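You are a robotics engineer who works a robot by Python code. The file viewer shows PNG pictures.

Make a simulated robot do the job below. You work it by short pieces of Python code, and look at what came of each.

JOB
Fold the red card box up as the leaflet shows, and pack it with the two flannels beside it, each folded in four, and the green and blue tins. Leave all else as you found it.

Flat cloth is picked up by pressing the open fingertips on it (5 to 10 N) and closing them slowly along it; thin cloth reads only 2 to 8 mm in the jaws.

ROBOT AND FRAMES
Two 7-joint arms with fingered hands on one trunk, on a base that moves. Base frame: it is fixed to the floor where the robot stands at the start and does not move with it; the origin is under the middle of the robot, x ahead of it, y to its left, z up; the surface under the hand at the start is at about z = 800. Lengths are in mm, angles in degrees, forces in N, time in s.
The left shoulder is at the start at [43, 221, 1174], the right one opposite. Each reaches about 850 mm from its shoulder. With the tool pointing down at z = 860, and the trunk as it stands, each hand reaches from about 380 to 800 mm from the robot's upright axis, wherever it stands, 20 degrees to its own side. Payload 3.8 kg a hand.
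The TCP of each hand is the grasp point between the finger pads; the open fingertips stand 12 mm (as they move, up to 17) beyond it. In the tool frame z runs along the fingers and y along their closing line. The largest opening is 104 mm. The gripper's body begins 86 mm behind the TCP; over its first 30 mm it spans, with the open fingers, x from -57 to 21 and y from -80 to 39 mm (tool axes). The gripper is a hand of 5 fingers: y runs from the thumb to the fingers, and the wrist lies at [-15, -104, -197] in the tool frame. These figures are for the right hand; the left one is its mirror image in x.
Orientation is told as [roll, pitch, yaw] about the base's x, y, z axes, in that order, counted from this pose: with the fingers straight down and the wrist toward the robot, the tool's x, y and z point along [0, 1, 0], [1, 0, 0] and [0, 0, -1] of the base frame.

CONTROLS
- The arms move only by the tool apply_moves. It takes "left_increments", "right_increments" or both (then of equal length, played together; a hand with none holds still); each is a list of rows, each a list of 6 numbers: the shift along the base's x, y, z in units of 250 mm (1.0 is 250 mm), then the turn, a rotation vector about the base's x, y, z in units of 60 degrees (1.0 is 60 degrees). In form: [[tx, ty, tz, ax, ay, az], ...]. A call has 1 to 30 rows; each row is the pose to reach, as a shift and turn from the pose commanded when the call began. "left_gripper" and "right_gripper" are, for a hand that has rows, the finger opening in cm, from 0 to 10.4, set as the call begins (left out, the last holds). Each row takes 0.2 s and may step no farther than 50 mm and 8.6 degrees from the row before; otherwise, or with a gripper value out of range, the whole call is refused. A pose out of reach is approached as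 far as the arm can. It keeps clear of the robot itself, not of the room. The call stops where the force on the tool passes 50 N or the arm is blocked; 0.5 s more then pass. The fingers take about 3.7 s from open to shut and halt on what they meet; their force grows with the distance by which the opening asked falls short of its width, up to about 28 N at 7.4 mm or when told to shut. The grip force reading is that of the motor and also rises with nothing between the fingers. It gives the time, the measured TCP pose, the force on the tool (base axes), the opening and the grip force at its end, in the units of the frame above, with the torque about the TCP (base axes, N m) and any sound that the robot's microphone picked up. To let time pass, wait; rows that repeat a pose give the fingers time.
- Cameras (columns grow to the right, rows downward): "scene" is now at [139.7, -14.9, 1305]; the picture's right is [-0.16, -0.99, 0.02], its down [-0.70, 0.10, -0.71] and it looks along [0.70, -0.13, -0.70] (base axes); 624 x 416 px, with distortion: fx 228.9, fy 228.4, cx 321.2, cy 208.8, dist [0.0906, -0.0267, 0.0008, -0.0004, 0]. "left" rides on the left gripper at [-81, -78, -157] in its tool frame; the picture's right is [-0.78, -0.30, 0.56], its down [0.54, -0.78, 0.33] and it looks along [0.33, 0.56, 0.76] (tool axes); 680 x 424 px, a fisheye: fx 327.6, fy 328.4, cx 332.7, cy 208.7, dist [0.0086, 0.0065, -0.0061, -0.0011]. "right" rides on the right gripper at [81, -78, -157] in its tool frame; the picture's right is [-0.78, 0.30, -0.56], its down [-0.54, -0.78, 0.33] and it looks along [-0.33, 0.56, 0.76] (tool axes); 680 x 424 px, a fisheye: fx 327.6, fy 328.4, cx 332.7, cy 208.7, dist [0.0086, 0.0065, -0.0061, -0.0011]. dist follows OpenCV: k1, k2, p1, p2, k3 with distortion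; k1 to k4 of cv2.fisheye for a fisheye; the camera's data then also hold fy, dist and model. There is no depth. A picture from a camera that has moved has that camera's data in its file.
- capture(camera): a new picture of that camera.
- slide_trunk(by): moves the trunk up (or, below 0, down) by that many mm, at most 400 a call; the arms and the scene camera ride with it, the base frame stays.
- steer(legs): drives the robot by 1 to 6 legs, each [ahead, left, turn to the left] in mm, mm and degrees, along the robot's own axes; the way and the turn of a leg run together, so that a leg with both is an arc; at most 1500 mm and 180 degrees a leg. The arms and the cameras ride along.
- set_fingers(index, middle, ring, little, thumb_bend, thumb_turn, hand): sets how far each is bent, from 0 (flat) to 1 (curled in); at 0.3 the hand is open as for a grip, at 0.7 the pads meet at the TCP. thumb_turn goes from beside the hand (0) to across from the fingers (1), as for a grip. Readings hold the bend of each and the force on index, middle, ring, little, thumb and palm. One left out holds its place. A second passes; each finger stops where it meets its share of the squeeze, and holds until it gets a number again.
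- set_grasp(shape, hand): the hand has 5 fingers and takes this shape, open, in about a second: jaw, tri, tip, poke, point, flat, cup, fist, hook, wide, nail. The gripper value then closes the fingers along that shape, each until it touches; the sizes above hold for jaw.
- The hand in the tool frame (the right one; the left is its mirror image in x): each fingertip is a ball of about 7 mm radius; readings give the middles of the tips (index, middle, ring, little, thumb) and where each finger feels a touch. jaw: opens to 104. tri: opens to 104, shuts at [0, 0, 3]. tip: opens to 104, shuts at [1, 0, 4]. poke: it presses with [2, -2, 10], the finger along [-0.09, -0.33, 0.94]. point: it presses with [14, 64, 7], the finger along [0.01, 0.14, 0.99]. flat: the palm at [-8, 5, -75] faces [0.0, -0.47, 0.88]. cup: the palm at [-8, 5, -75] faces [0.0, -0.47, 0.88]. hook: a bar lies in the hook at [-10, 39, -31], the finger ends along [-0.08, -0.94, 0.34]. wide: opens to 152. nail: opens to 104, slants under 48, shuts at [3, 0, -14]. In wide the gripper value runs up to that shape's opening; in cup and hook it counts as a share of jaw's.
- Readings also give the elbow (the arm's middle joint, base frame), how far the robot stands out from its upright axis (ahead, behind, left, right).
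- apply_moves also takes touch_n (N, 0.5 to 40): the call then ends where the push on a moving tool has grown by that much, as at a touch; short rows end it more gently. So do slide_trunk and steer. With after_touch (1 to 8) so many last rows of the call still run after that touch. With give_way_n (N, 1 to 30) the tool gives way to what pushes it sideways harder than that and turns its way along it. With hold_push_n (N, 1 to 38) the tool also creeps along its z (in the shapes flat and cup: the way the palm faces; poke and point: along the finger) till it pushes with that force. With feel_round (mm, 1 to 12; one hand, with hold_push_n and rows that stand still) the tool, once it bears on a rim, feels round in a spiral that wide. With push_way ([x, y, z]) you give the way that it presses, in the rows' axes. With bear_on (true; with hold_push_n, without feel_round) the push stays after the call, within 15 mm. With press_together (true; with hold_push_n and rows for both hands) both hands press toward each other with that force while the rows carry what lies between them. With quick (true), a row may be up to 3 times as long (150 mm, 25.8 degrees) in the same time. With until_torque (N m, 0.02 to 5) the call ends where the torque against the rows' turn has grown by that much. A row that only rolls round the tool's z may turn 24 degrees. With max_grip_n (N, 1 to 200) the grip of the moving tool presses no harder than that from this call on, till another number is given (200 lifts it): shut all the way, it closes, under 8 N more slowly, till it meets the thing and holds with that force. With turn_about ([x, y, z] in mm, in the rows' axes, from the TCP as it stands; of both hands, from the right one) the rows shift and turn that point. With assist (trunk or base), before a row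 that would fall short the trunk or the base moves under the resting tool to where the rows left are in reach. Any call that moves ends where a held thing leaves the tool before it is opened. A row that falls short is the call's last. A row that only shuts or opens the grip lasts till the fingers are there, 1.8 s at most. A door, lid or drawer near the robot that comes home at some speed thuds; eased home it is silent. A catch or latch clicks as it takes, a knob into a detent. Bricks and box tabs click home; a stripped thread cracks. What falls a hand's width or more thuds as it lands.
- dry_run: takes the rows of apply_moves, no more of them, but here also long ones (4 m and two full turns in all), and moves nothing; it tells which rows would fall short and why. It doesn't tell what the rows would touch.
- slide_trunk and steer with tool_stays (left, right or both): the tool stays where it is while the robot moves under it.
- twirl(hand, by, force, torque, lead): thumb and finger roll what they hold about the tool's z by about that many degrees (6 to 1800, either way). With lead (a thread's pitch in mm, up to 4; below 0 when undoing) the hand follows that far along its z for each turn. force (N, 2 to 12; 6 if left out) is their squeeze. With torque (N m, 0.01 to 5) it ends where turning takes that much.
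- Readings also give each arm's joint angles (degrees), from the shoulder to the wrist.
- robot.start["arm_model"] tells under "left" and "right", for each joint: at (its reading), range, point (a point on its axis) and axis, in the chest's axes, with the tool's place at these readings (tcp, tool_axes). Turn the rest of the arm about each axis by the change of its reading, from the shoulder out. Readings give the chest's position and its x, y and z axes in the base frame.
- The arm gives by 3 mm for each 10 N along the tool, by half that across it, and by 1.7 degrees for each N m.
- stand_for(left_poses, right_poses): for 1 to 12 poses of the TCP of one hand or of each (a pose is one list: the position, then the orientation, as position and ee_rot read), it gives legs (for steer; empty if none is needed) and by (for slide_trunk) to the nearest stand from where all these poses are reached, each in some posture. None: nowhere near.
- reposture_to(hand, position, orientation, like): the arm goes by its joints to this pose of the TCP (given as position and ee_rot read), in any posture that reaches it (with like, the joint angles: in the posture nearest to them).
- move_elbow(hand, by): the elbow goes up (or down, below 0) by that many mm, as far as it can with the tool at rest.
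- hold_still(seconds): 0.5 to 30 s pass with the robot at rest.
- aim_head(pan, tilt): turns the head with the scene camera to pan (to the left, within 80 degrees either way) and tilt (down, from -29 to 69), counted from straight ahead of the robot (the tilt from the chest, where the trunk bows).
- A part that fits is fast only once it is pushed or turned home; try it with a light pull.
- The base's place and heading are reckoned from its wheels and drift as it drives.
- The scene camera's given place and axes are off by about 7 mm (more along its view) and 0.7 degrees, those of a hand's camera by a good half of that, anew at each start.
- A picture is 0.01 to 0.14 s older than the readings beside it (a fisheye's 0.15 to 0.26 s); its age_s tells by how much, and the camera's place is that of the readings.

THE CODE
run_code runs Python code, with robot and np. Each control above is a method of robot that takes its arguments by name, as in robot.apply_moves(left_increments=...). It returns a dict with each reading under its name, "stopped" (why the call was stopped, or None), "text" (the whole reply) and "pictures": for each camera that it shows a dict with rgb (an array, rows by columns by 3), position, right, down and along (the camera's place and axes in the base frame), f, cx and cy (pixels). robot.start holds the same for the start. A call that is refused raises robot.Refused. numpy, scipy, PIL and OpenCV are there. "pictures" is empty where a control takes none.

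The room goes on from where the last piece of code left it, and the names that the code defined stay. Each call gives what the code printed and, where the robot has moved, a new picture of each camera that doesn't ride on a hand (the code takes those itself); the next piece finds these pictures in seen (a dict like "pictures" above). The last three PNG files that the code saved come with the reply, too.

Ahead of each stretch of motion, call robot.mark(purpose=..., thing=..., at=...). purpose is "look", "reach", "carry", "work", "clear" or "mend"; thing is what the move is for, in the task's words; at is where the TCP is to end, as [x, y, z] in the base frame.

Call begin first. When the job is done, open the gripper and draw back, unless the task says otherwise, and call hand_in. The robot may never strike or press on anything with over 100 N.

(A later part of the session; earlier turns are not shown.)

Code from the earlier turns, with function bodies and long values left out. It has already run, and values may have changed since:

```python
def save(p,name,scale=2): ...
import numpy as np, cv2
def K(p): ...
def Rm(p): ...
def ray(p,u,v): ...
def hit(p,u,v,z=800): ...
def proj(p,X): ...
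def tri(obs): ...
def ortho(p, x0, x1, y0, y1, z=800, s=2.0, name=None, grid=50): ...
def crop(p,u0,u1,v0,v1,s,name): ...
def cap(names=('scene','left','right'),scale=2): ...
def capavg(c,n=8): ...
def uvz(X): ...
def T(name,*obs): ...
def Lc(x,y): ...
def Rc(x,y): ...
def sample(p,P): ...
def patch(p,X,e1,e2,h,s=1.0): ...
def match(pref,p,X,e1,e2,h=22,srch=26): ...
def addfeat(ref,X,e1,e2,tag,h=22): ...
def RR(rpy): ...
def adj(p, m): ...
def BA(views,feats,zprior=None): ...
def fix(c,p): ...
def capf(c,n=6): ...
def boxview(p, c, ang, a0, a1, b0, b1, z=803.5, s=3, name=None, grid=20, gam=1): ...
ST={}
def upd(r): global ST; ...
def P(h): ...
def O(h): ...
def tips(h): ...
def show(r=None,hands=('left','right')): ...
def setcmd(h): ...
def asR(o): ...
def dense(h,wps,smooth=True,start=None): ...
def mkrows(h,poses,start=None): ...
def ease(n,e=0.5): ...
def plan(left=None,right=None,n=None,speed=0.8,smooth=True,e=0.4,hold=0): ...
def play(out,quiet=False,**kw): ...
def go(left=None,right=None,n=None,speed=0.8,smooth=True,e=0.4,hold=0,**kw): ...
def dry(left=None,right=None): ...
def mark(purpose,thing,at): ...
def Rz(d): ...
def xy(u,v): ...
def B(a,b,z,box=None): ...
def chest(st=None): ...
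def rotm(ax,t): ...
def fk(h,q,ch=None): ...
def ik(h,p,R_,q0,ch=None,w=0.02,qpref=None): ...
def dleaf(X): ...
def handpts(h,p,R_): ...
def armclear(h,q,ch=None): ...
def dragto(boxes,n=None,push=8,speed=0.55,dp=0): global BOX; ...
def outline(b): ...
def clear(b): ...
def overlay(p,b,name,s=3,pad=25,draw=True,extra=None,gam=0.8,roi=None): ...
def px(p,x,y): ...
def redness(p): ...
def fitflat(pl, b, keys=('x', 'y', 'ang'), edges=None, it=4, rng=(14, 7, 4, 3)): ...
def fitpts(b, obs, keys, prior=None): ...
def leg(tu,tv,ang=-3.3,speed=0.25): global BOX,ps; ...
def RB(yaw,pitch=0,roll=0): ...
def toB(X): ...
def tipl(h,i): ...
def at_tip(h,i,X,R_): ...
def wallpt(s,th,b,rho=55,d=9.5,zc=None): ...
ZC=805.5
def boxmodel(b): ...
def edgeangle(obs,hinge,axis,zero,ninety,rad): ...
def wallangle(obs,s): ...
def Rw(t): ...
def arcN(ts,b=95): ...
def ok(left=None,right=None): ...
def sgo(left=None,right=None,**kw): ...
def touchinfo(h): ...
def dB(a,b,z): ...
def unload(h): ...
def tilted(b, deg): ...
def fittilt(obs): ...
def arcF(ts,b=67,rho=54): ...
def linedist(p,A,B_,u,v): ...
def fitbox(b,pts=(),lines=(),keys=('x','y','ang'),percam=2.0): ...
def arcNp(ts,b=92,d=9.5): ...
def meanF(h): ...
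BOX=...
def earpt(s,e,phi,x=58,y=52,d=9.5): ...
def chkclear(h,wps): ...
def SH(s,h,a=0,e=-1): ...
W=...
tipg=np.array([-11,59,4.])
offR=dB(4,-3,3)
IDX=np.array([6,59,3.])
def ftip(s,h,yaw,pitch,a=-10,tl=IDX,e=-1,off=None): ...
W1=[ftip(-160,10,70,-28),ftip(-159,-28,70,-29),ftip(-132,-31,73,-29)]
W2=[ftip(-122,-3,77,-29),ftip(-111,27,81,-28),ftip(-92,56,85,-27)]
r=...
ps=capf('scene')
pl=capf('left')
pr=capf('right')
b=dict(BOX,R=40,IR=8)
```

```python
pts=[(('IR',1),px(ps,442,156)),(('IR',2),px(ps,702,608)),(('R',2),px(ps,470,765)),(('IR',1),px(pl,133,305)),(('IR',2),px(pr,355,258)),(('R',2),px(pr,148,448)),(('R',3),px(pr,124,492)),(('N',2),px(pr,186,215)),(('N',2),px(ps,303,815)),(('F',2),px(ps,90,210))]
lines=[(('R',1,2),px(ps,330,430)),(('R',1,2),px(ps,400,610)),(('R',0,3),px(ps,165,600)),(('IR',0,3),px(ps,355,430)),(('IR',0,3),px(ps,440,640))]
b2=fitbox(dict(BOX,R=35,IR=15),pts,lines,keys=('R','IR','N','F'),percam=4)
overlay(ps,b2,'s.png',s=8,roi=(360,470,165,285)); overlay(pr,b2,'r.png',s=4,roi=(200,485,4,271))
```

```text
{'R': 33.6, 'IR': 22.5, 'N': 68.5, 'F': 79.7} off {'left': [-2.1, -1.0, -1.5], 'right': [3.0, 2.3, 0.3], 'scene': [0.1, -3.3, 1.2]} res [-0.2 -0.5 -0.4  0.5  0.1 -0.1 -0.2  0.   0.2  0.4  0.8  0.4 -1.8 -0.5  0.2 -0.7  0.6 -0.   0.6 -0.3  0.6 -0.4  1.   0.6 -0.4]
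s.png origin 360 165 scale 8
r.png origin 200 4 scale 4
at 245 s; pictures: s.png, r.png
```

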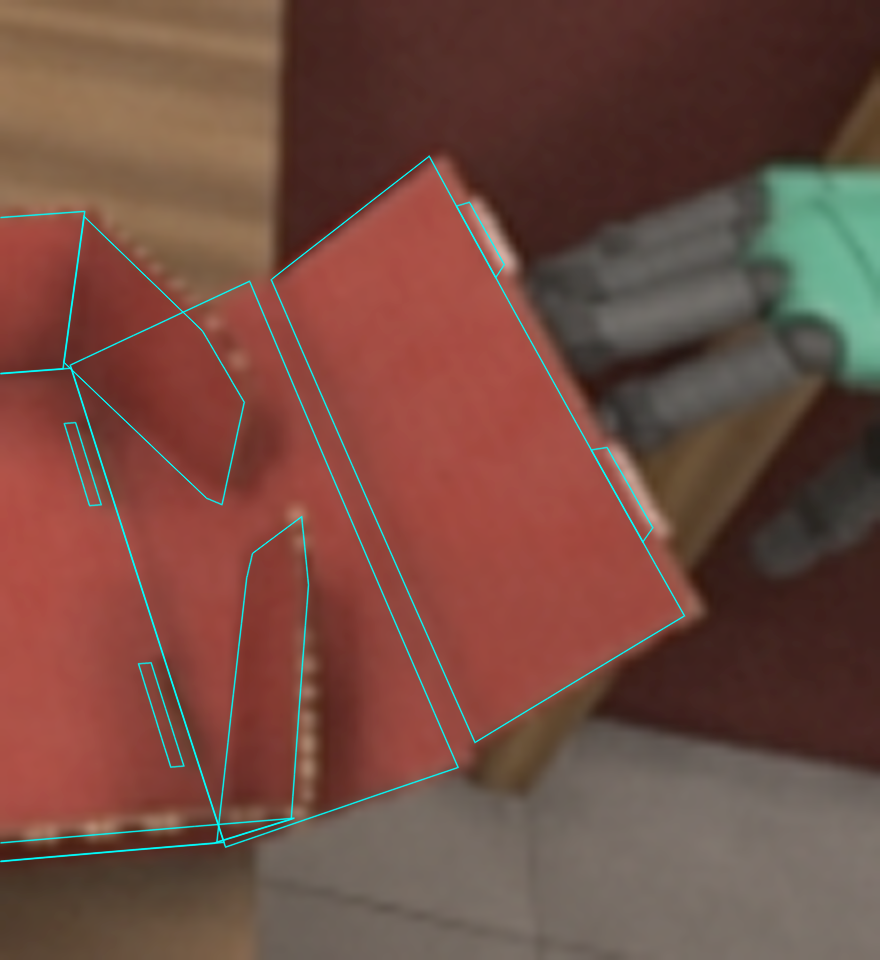

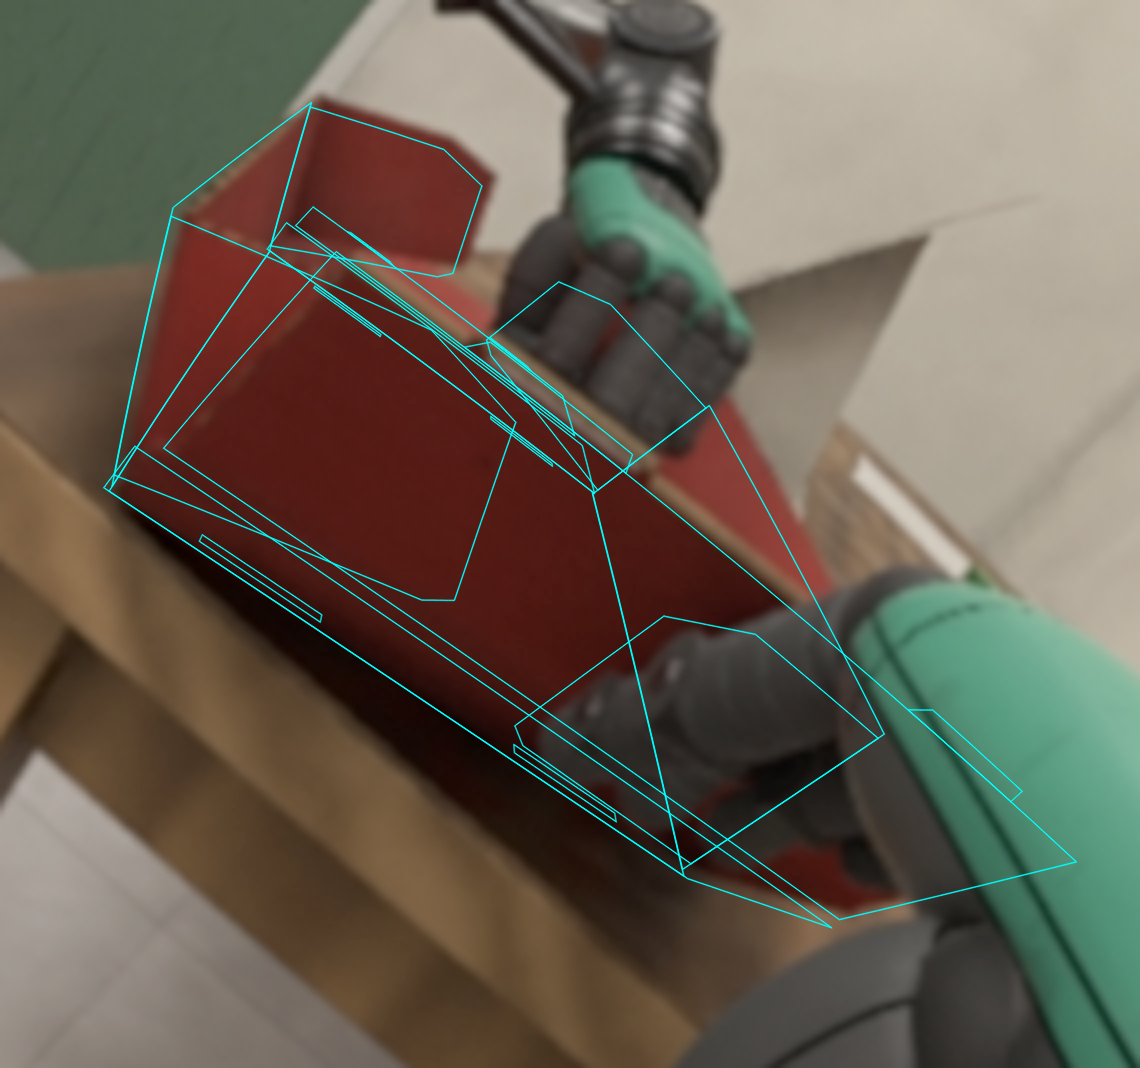

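```python
W2=[ftip(-66,85,88,-28,a=-12),ftip(-33,104,90,-30,a=-14),ftip(-3,110,90,-32,a=-14)]
mark('work','right end wall of the red card box',W2[-1][0])
r=sgo(right=W2,speed=0.3); touchinfo('right'); print(ST['right_fingertips'])
ps=capf('scene'); pl=capf('left'); pr=capf('right')
b=dict(BOX,R=72,IR=50,N=68,NR=78,FR=78)
overlay(ps,b,'s.png',s=8,roi=(330,470,165,285)); overlay(pl,b,'l.png',s=3,roi=(200,520,0,260)); overlay(pr,b,'r.png',s=0)
```

```text
t 247.4 stopped: None | base [-139.7, -275.4, -4.7] chest [-138.2, -272.0, 1178.2]
  right [325.5, -503.9, 889.3] [-0.1, -32.0, 91.8] F [0.6, -1.9, -1.2] w 96.5 jaw ff [0.0, 1.2, 0.0, 0.0, 0.1, 0.1] elb [19.1, -673.1, 983.1] q [37.4, 36.6, -17.9, 73.5, 109.9, -94.7, -84.2]
   > left_touch: [[-7.5, -8.4, 7.7], -, -, -, -]
   > right_touch: [-, [-9.5, 63.4, 8.7], -, -, -]
   > right joints allow a turn about the tool's z of: [240.0, -90.0]
right finger 1 touch at [   4.9 -143.5  915.5] tip [   6.6 -149.1  917.9] offset(tool) [1.7 3.5 5. ] N 1.2
[[6.0, 56.4, 4.1], [-11.2, 59.9, 3.7], [-28.8, 59.9, 0.2], [-42.4, 57.2, -18.9], [0.0, -58.9, 1.0]]
s.png origin 330 165 scale 8
l.png origin 200 0 scale 3
r.png origin 146 62 scale 3
at 248 s; pictures: scene, s.png, l.png, r.png
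```

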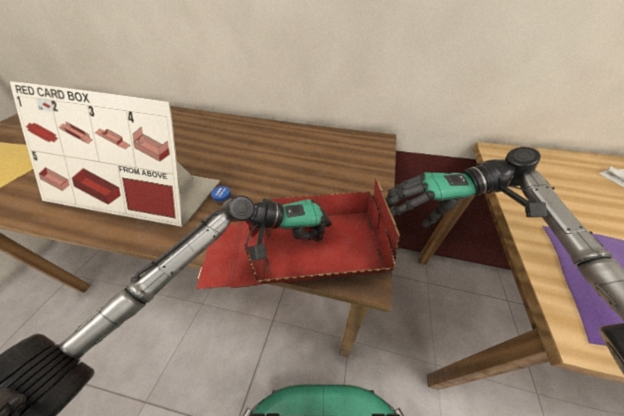

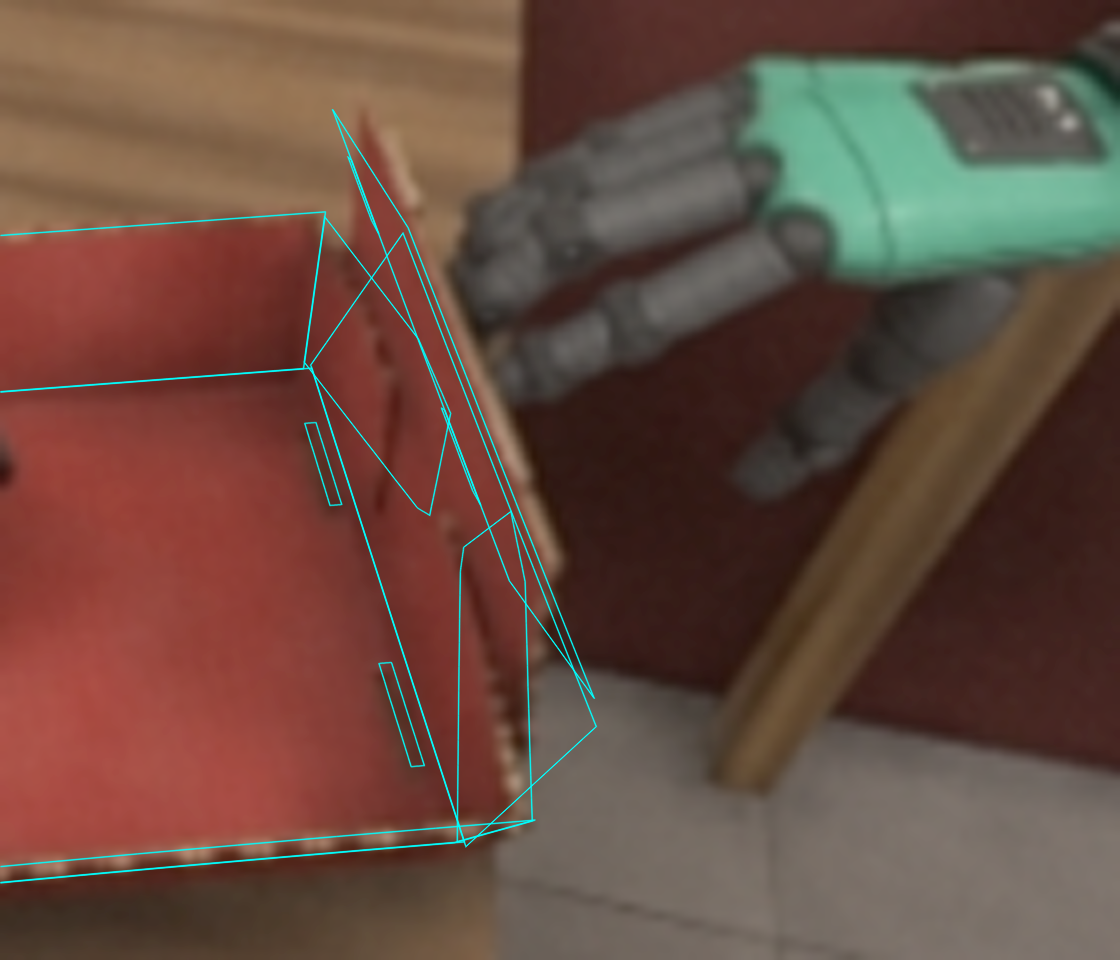

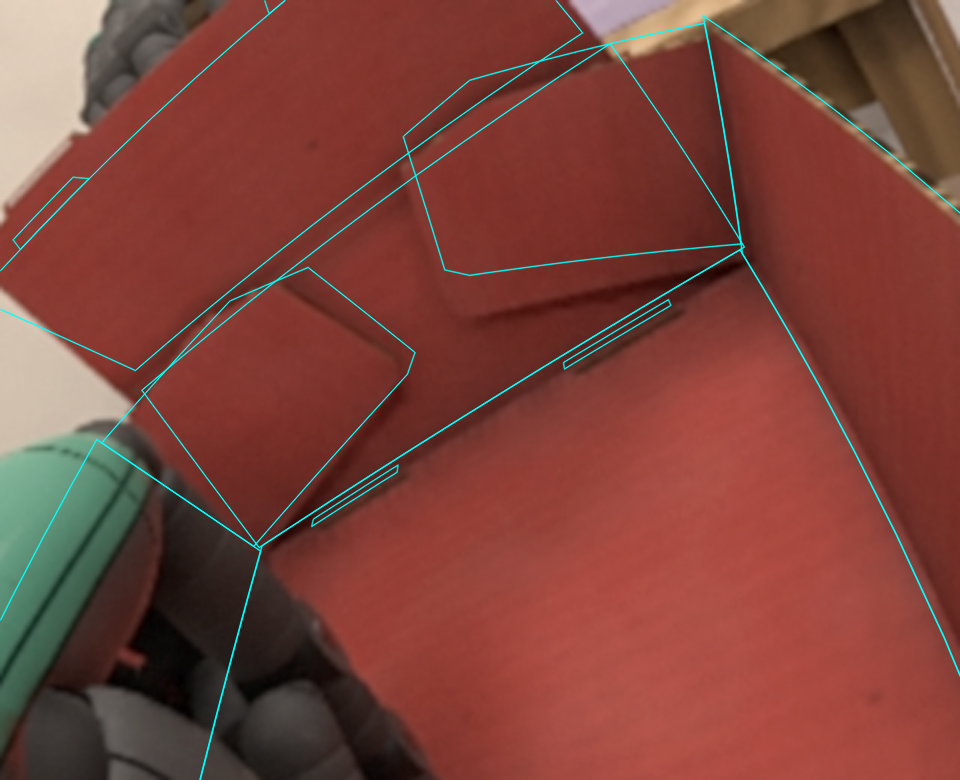

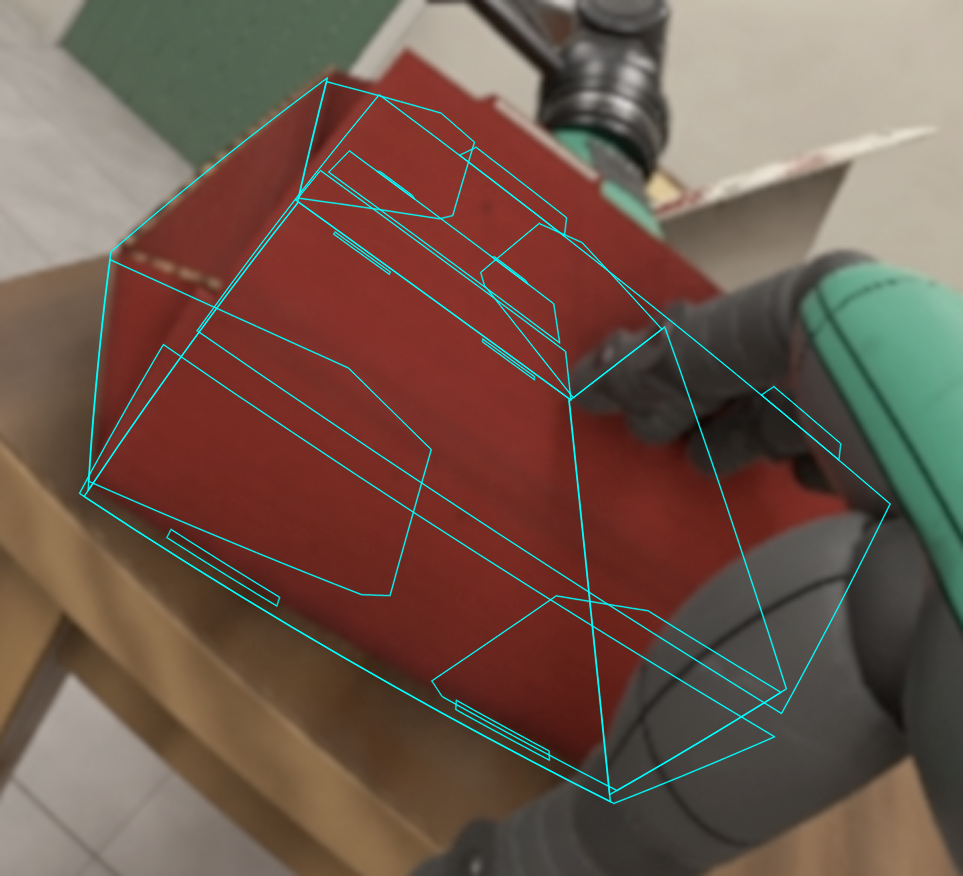

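```python
show(); print(ST['left_fingertips'], toB(tips('left'))[0])
overlay(ps,b,'s.png',s=6,roi=(185,425,165,300),draw=False)
overlay(pl,b,'l.png',s=2,roi=(0,680,0,424),draw=False)
overlay(pr,b,'r.png',s=3,roi=(146,467,62,354),draw=False)
```

```text
t 247.4 stopped: None | base [-139.7, -275.4, -4.7] chest [-138.2, -272.0, 1178.2]
  left [335.1, -301.1, 814.9] [0.2, -22.4, -78.6] F [-1.7, -0.8, 16.1] w 0.0 poke ff [16.1, 0.0, 0.0, 0.1, 0.0, 0.0] elb [55.1, 71.1, 945.0] q [30.0, 31.2, -38.5, 96.5, 80.9, -51.4, -51.2]
  right [325.5, -503.9, 889.3] [-0.1, -32.0, 91.8] F [0.6, -1.9, -1.2] w 96.5 jaw ff [0.0, 1.2, 0.0, 0.0, 0.1, 0.1] elb [19.1, -673.1, 983.1] q [37.4, 36.6, -17.9, 73.5, 109.9, -94.7, -84.2]
   > left_touch: [[-7.5, -8.4, 7.7], -, -, -, -]
   > right_touch: [-, [-9.5, 63.4, 8.7], -, -, -]
   > right joints allow a turn about the tool's z of: [240.0, -90.0]
[[-4.0, -8.8, -0.9], [9.1, -4.4, -46.4], [24.6, -6.9, -55.8], [36.7, -7.9, -61.9], [-6.0, -3.1, -41.4]] [  5.1   8.2 812.4]
s.png origin 185 165 scale 6
l.png origin 0 0 scale 2
r.png origin 146 62 scale 3
at 248 s; pictures: s.png, l.png, r.png
```

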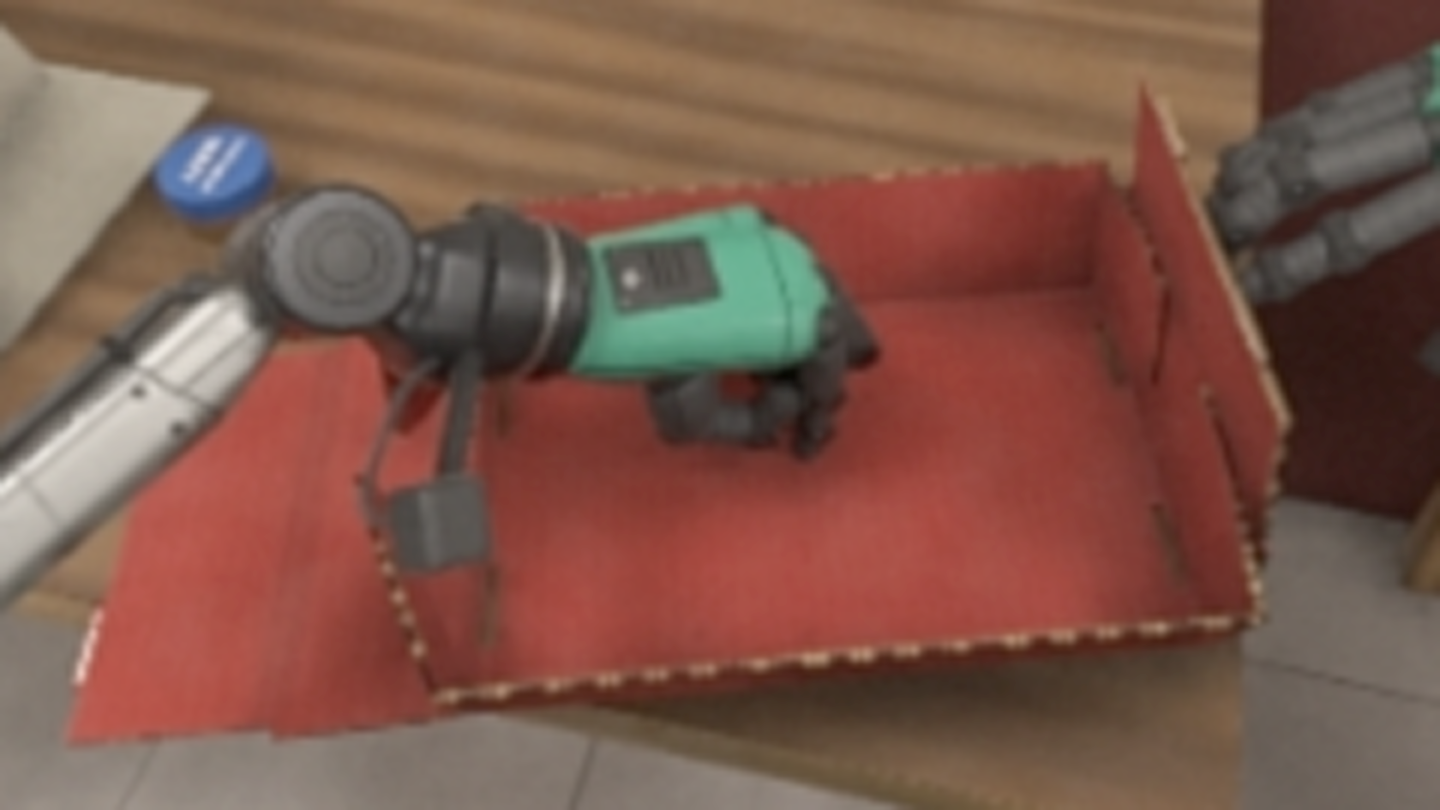

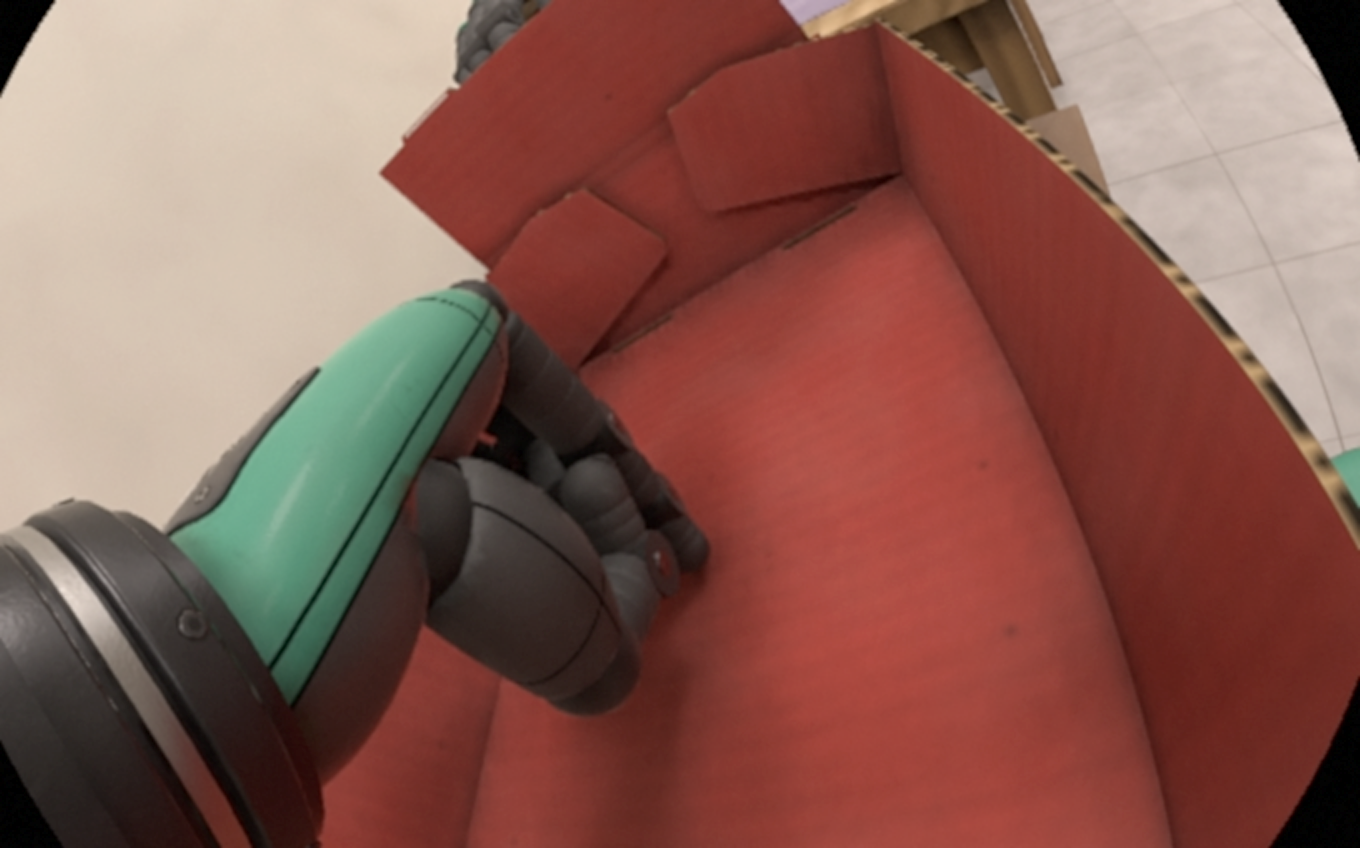

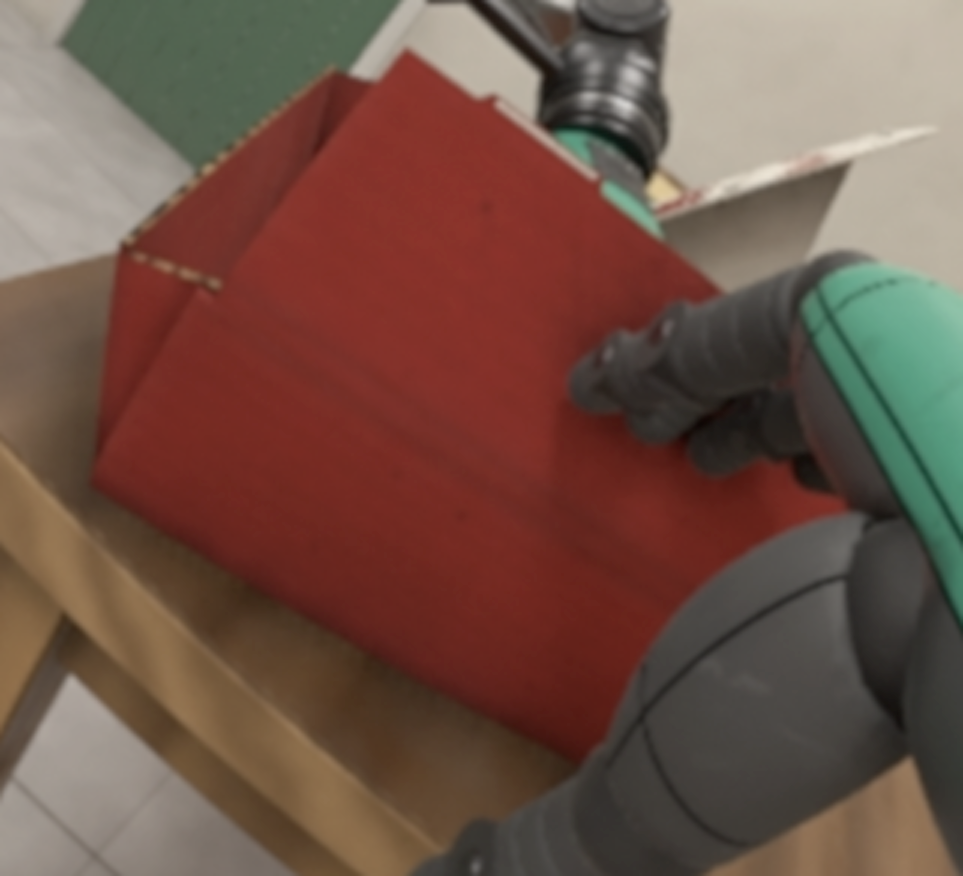

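```python
pts=[(('IR',1),px(ps,1143,83)),(('IR',2),px(ps,1287,420)),(('N',2),px(ps,1256,622)),(('F',2),px(ps,1104,163)),(('N',1),px(ps,437,697)),(('IL',2),px(ps,68,743)),(('L',2),px(ps,272,740)),
(('IR',1),px(pl,381,173)),(('N',2),px(pl,880,22)),(('NR',2),px(pl,729,66)),(('NR',3),px(pl,667,109)),(('NR',5),px(pl,720,211)),(('FR',3),px(pl,587,187)),(('FR',2),px(pl,538,208)),(('FR',4),px(pl,665,243)),
(('IR',2),px(pr,408,47)),(('R',2),px(pr,198,289)),(('R',3),px(pr,93,484)),(('N',2),px(pr,124,245)),(('N',1),px(pr,332,67))]
lines=[(('floor',2,3),px(pl,1100,600)),(('floor',1,2),px(pl,730,275)),(('R',1,2),px(pr,400,432)),(('R',0,3),px(pr,400,665))]
b2=fitbox(dict(BOX,R=85,IR=15,NR=88,FR=88),pts,lines,keys=('x','y','ang','R','IR','N','F','NR','FR'),percam=3)
overlay(ps,b2,'s.png',s=6,roi=(185,425,165,300))
overlay(pl,b2,'l.png',s=2,roi=(0,680,0,424))
overlay(pr,b2,'r.png',s=3,roi=(146,467,62,354))
```

```text
{'x': 324.3, 'y': -298.8, 'ang': 1.3, 'R': 85.1, 'IR': 12.7, 'N': 67.1, 'F': 73.7, 'NR': 95.6, 'FR': 86.1} off {'left': [-0.8, -2.2, -4.2], 'right': [0.7, 3.3, 1.0], 'scene': [0.1, -1.1, -6.1]} res [ 0.5 -2.4 -0.3  0.5  0.8  1.1 -0.  -0.3 -1.3  1.3  0.  -0.6  0.3 -1.1  0.5  0.5  0.5 -2.4 -3.8  0.8  1.9  1.3 -1.3 -0.4  0.1  0.3 -0.   2.9  1.6 -2.1  1.8
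  0.8  1.1  1.4 -1.2 -2.2 -1.6 -2.2 -0.5  2.6 -0.8 -0.2  0.3 -1.6]
s.png origin 185 165 scale 6
l.png origin 0 0 scale 2
r.png origin 146 62 scale 3
at 248 s; pictures: s.png, l.png, r.png
```

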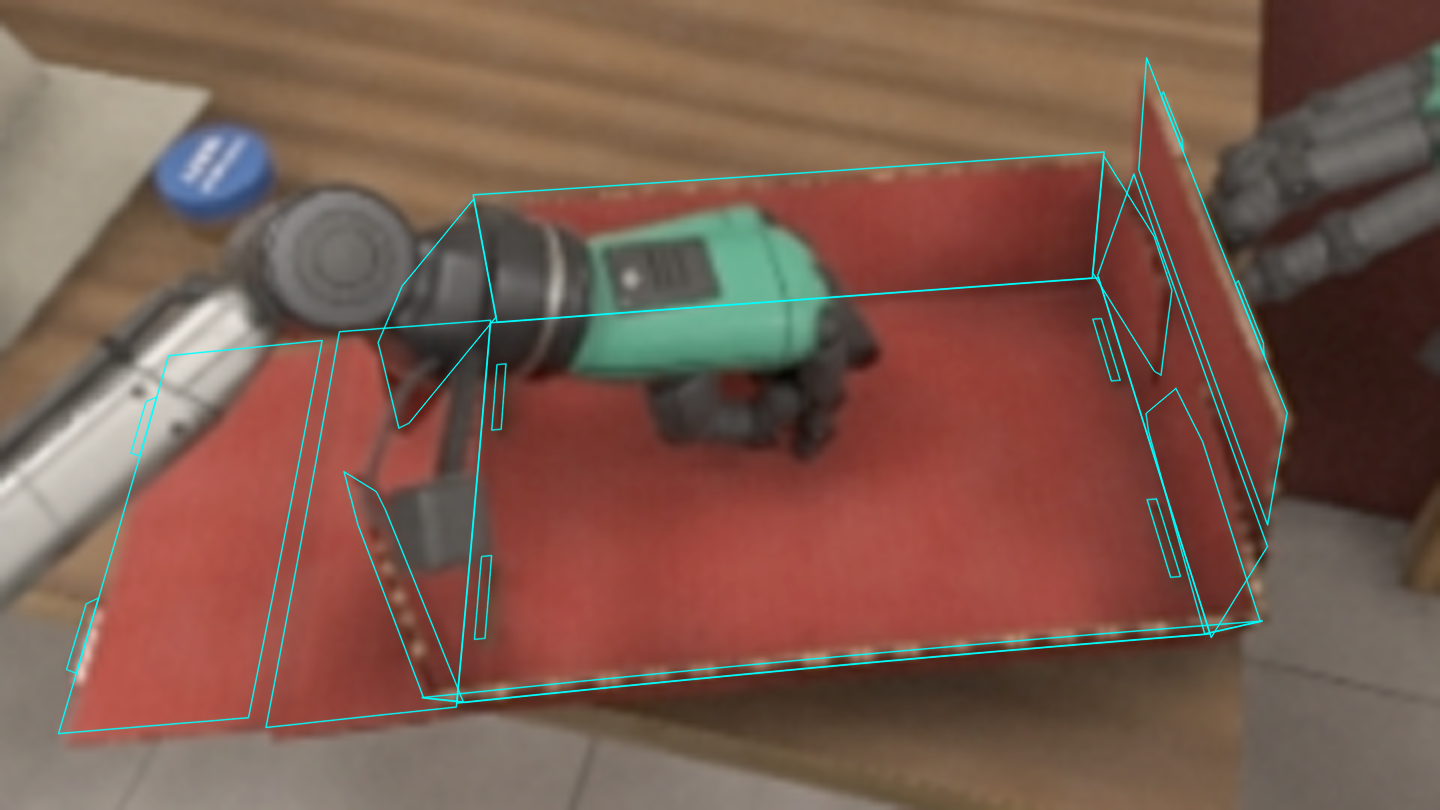

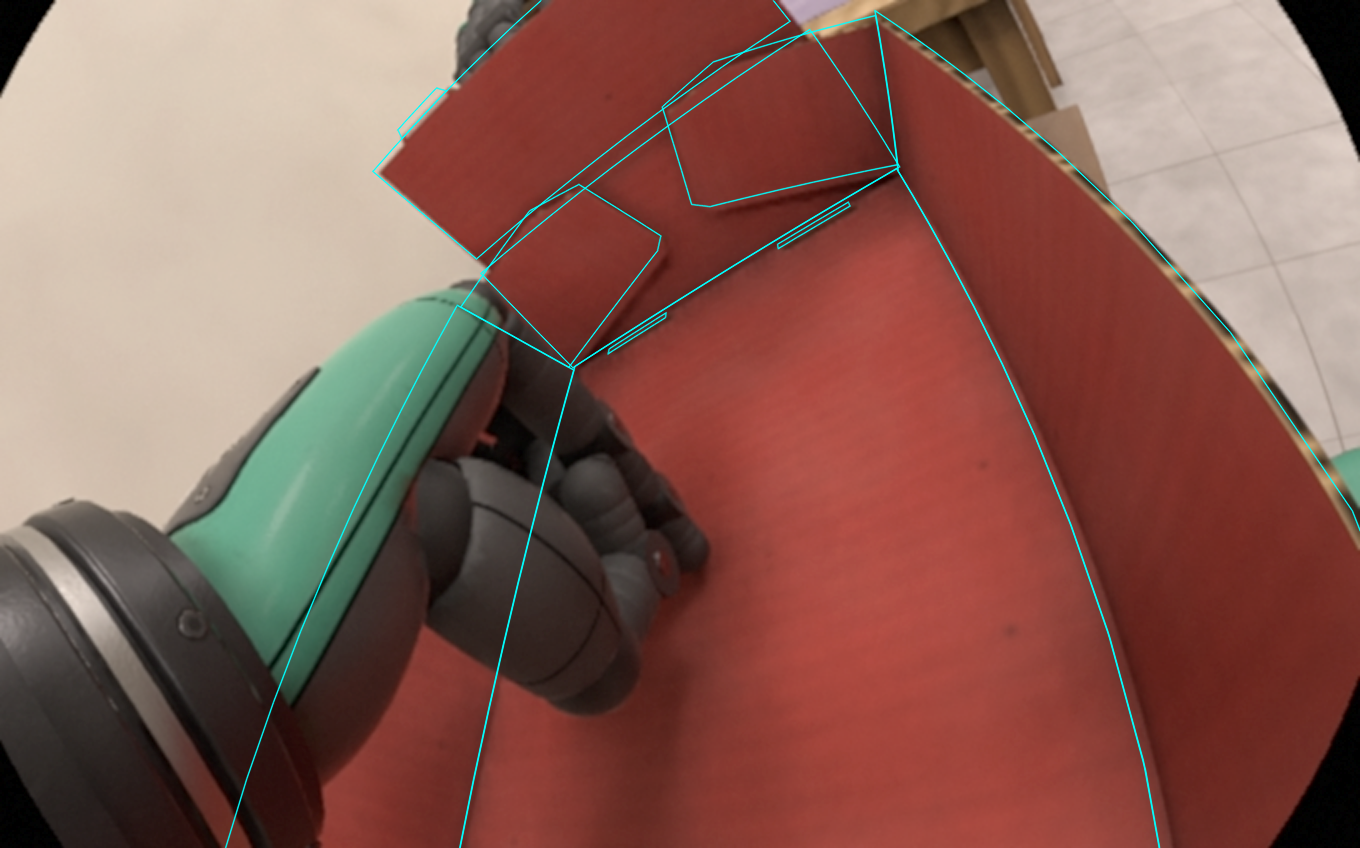

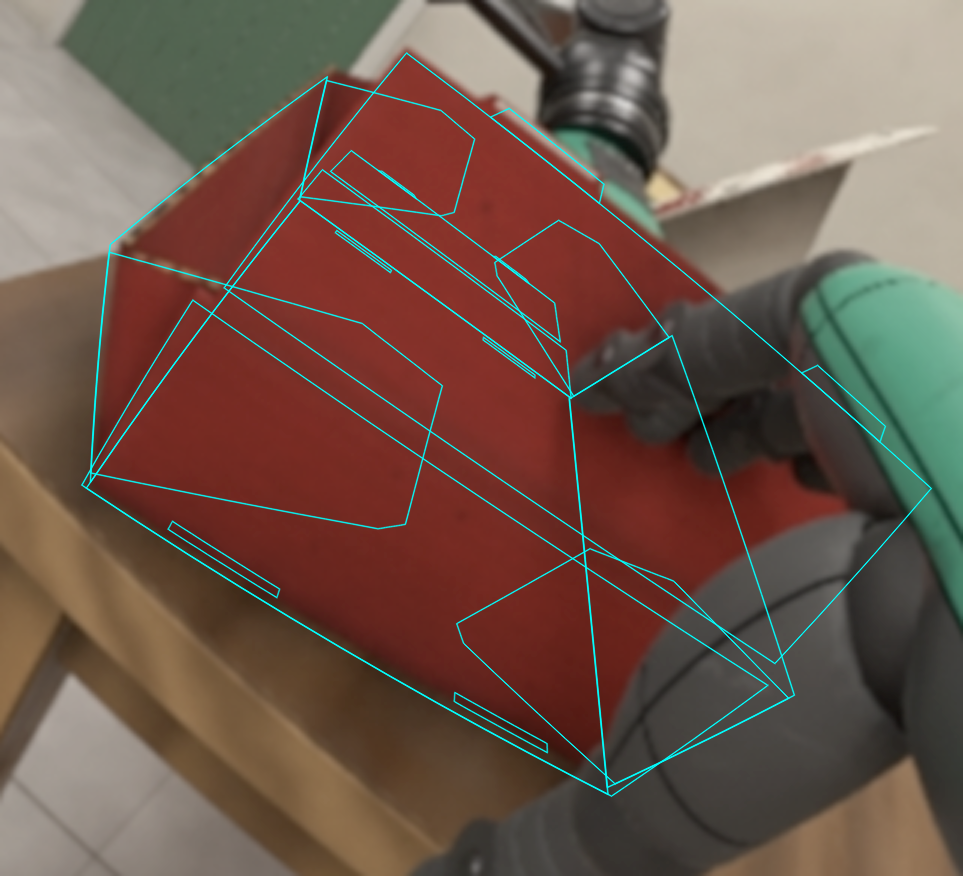

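```python
BOX.update({k:b2[k] for k in('c','ang','N','F')}); BOX.update(N=69,F=75,NR=90,FR=88,R=85,IR=13)
offR=dB(1,0,2)
def sh(X,e=-1,off=None):
    q=toB(np.atleast_2d(X)-(offR if off is None else off)); return np.round(np.c_[144-e*q[:,1],q[:,2]-ZC,q[:,0]],1)
print(sh(tips('right')))
W=[ftip(-11,80,90,-30,a=-12)]
mark('work','right inner wall of the red card box',W[-1][0])
r=sgo(right=W,speed=0.4,quiet=True)
r=upd(robot.set_fingers(hand='right',index=0.0,middle=0.0,ring=0.0,little=0.0,thumb_bend=0.2)); show(r); touchinfo('right')
print(ST['right_fingertips'],ST['right_bend']); print(sh(tips('right')))
ps=capf('scene'); pl=capf('left'); pr=capf('right')
b=dict(BOX,R=88,IR=18)
overlay(ps,b,'s.png',s=8,roi=(330,470,165,285)); overlay(pl,b,'l.png',s=3,roi=(150,520,0,260)); overlay(pr,b,'r.png',s=3,roi=(120,520,30,380))
```

```text
[[ -11.1  108.2  -10.8]
 [  -8.2  110.4    6.4]
 [  -9.9  113.4   24. ]
 [ -22.2  128.2   37.7]
 [-110.5   49.7   -3.9]]
t 250.0 stopped: None | base [-139.7, -275.4, -4.7] chest [-138.1, -270.8, 1178.3]
  left [335.5, -298.0, 813.8] [0.3, -22.4, -78.6] F [-2.9, 6.0, 14.3] w 0.0 poke ff [14.2, 0.0, 0.0, 0.0, 0.1, 0.0] elb [54.9, 71.9, 946.0] q [29.8, 31.4, -38.3, 96.5, 81.1, -51.5, -51.6]
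  right [323.7, -506.9, 860.2] [0.0, -30.3, 91.6] F [0.7, -2.0, -0.7] w 132.7 fingers ff [0.0, 1.8, 0.0, 0.0, 0.0, 0.0] elb [17.0, -670.0, 979.0] q [36.3, 36.1, -18.8, 71.2, 107.8, -94.0, -87.6]
   > left_mean force: [-2.35, 5.86, 14.07]
   > left_touch: [[-3.9, 2.6, 9.7], -, -, -, -]
   > right_mean force: [0.87, -3.72, -0.89]
   > right_touch: [-, [-7.8, 106.5, -13.4], -, -, -]
right finger 1 touch at [   2.1 -122.8  925.5] tip [   6.8 -130.6  924.1] offset(tool) [4.7 7.5 2.8] N 1.8
[[9.9, 80.1, -7.8], [-12.5, 99.0, -16.2], [-33.4, 98.7, -23.9], [-52.9, 74.8, -34.7], [-1.0, -67.5, -2.4]] [0.14, 0.05, 0.0, 0.0, 0.21, 1.0]
[[   1.2   99.8  -16.5]
 [  13.4  116.6    5.8]
 [   9.3  123.1   26.8]
 [ -16.6  120.4   46.4]
 [-123.5   20.7   -4.9]]
s.png origin 330 165 scale 8
l.png origin 150 0 scale 3
r.png origin 120 30 scale 3
at 250 s; pictures: scene, s.png, l.png, r.png
```

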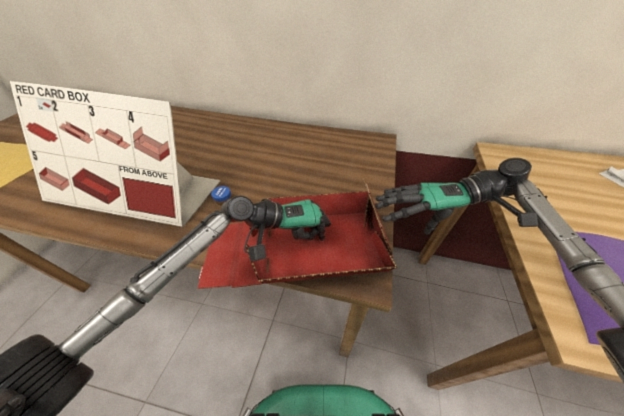

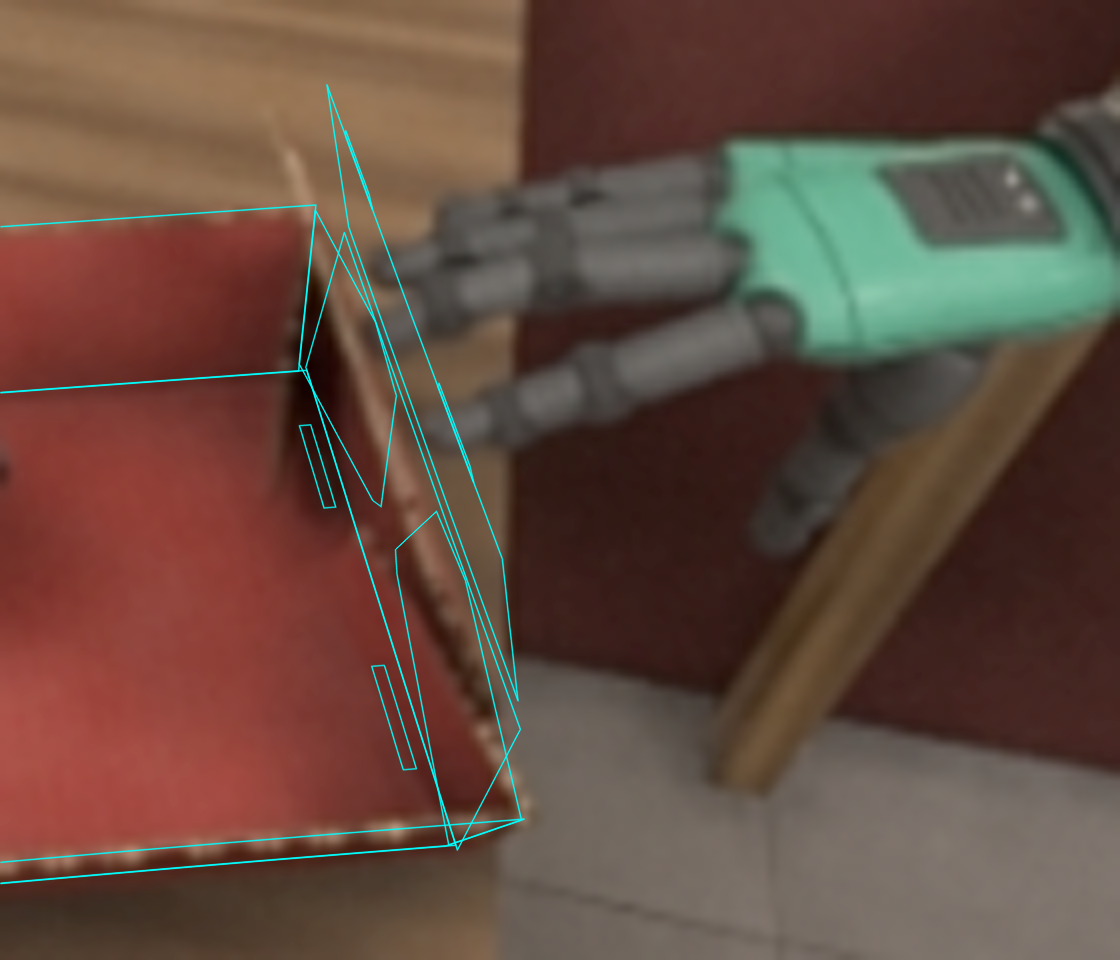

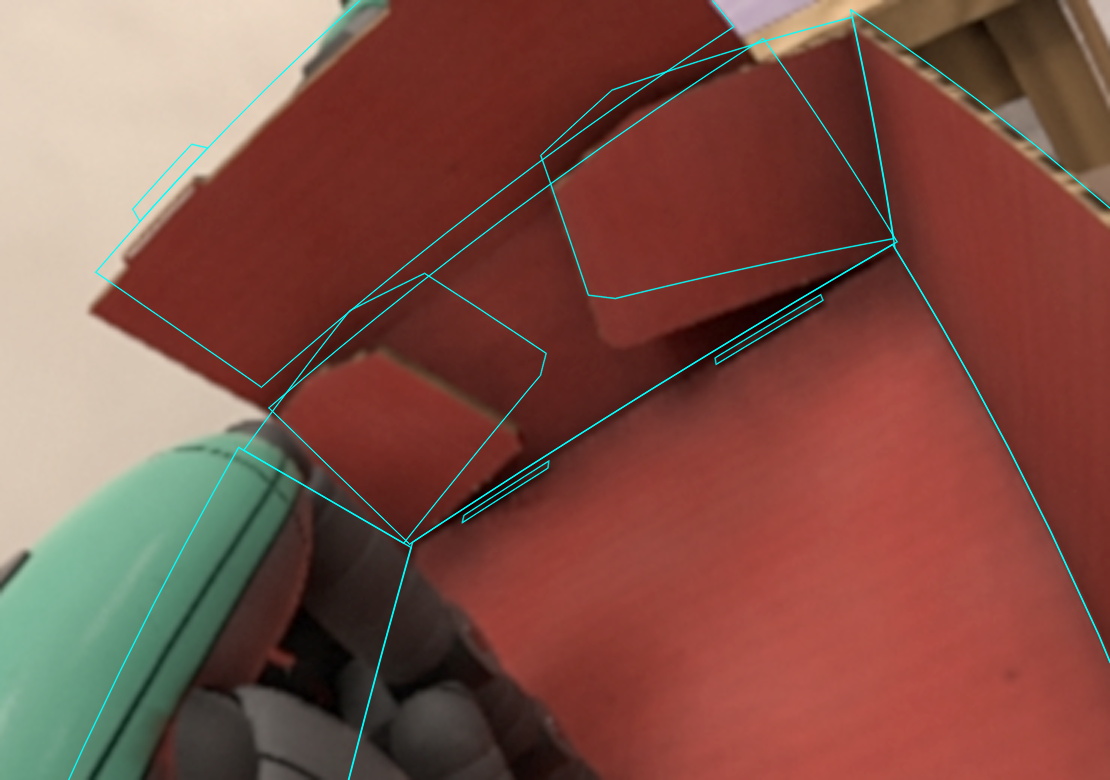

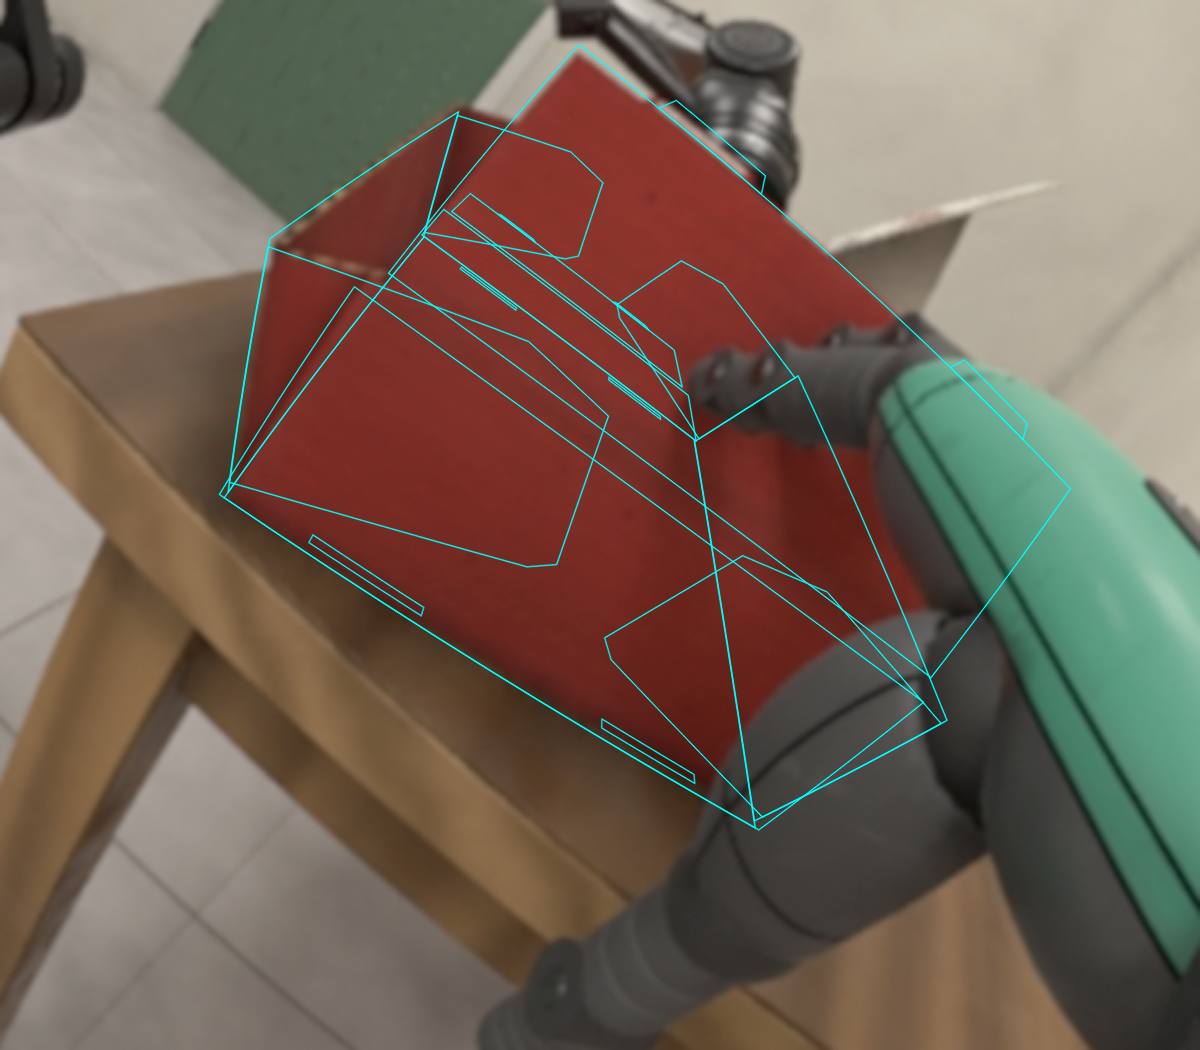

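```python
r=upd(robot.set_fingers(hand='right',index=0.02)); show(r); touchinfo('right')
print(ST['right_fingertips'],ST['right_bend']); print(sh(tips('right')))
ps=capf('scene'); pl=capf('left'); pr=capf('right')
b=dict(BOX,R=93,IR=22,NR=100,FR=108)
overlay(ps,b,'s.png',s=8,roi=(330,470,165,285)); overlay(pl,b,'l.png',s=3,roi=(150,520,0,260)); overlay(pr,b,'r.png',s=3,roi=(120,520,30,380))
```

```text
t 251.4 stopped: None | base [-139.7, -275.5, -4.7] chest [-138.1, -270.9, 1178.3]
  left [336.0, -298.8, 814.1] [0.4, -22.6, -78.6] F [-1.6, 3.8, 14.1] w 0.0 poke ff [14.1, 0.0, 0.0, 0.0, 0.0, 0.1] elb [53.8, 71.9, 945.0] q [29.8, 31.3, -38.3, 96.4, 81.2, -51.3, -51.8]
  right [323.6, -506.6, 860.3] [-0.1, -30.2, 91.7] F [0.9, -1.8, -0.3] w 146.9 fingers ff [0.0, 1.8, 0.0, 0.1, 0.0, 0.0] elb [17.0, -670.0, 979.0] q [36.3, 36.1, -18.9, 71.3, 107.7, -94.0, -87.6]
   > left_mean force: [-2.05, 5.02, 14.21]
   > left_touch: [[-4.3, 6.2, 12.2], -, -, -, -]
   > right_mean force: [1.08, -2.16, 0.0]
   > right_touch: [-, [-15.2, 115.2, -22.5], -, -, -]
right finger 1 touch at [   9.2 -119.4  937.7] tip [  10.1 -125.3  937.2] offset(tool) [0.9 5.4 2.6] N 1.8
[[11.4, 92.6, -21.5], [-16.1, 109.8, -25.1], [-33.2, 97.2, -24.2], [-52.3, 76.1, -36.7], [-0.7, -67.1, -1.5]] [0.01, 0.0, 0.01, 0.0, 0.25, 1.0]
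[[   5.4  117.9  -18.3]
 [  18.7  129.7    9.1]
 [   8.3  122.7   26.3]
 [ -16.1  122.9   45.6]
 [-122.4   20.3   -5.2]]
s.png origin 330 165 scale 8
l.png origin 150 0 scale 3
r.png origin 120 30 scale 3
at 251 s; pictures: scene, s.png, l.png, r.png
```

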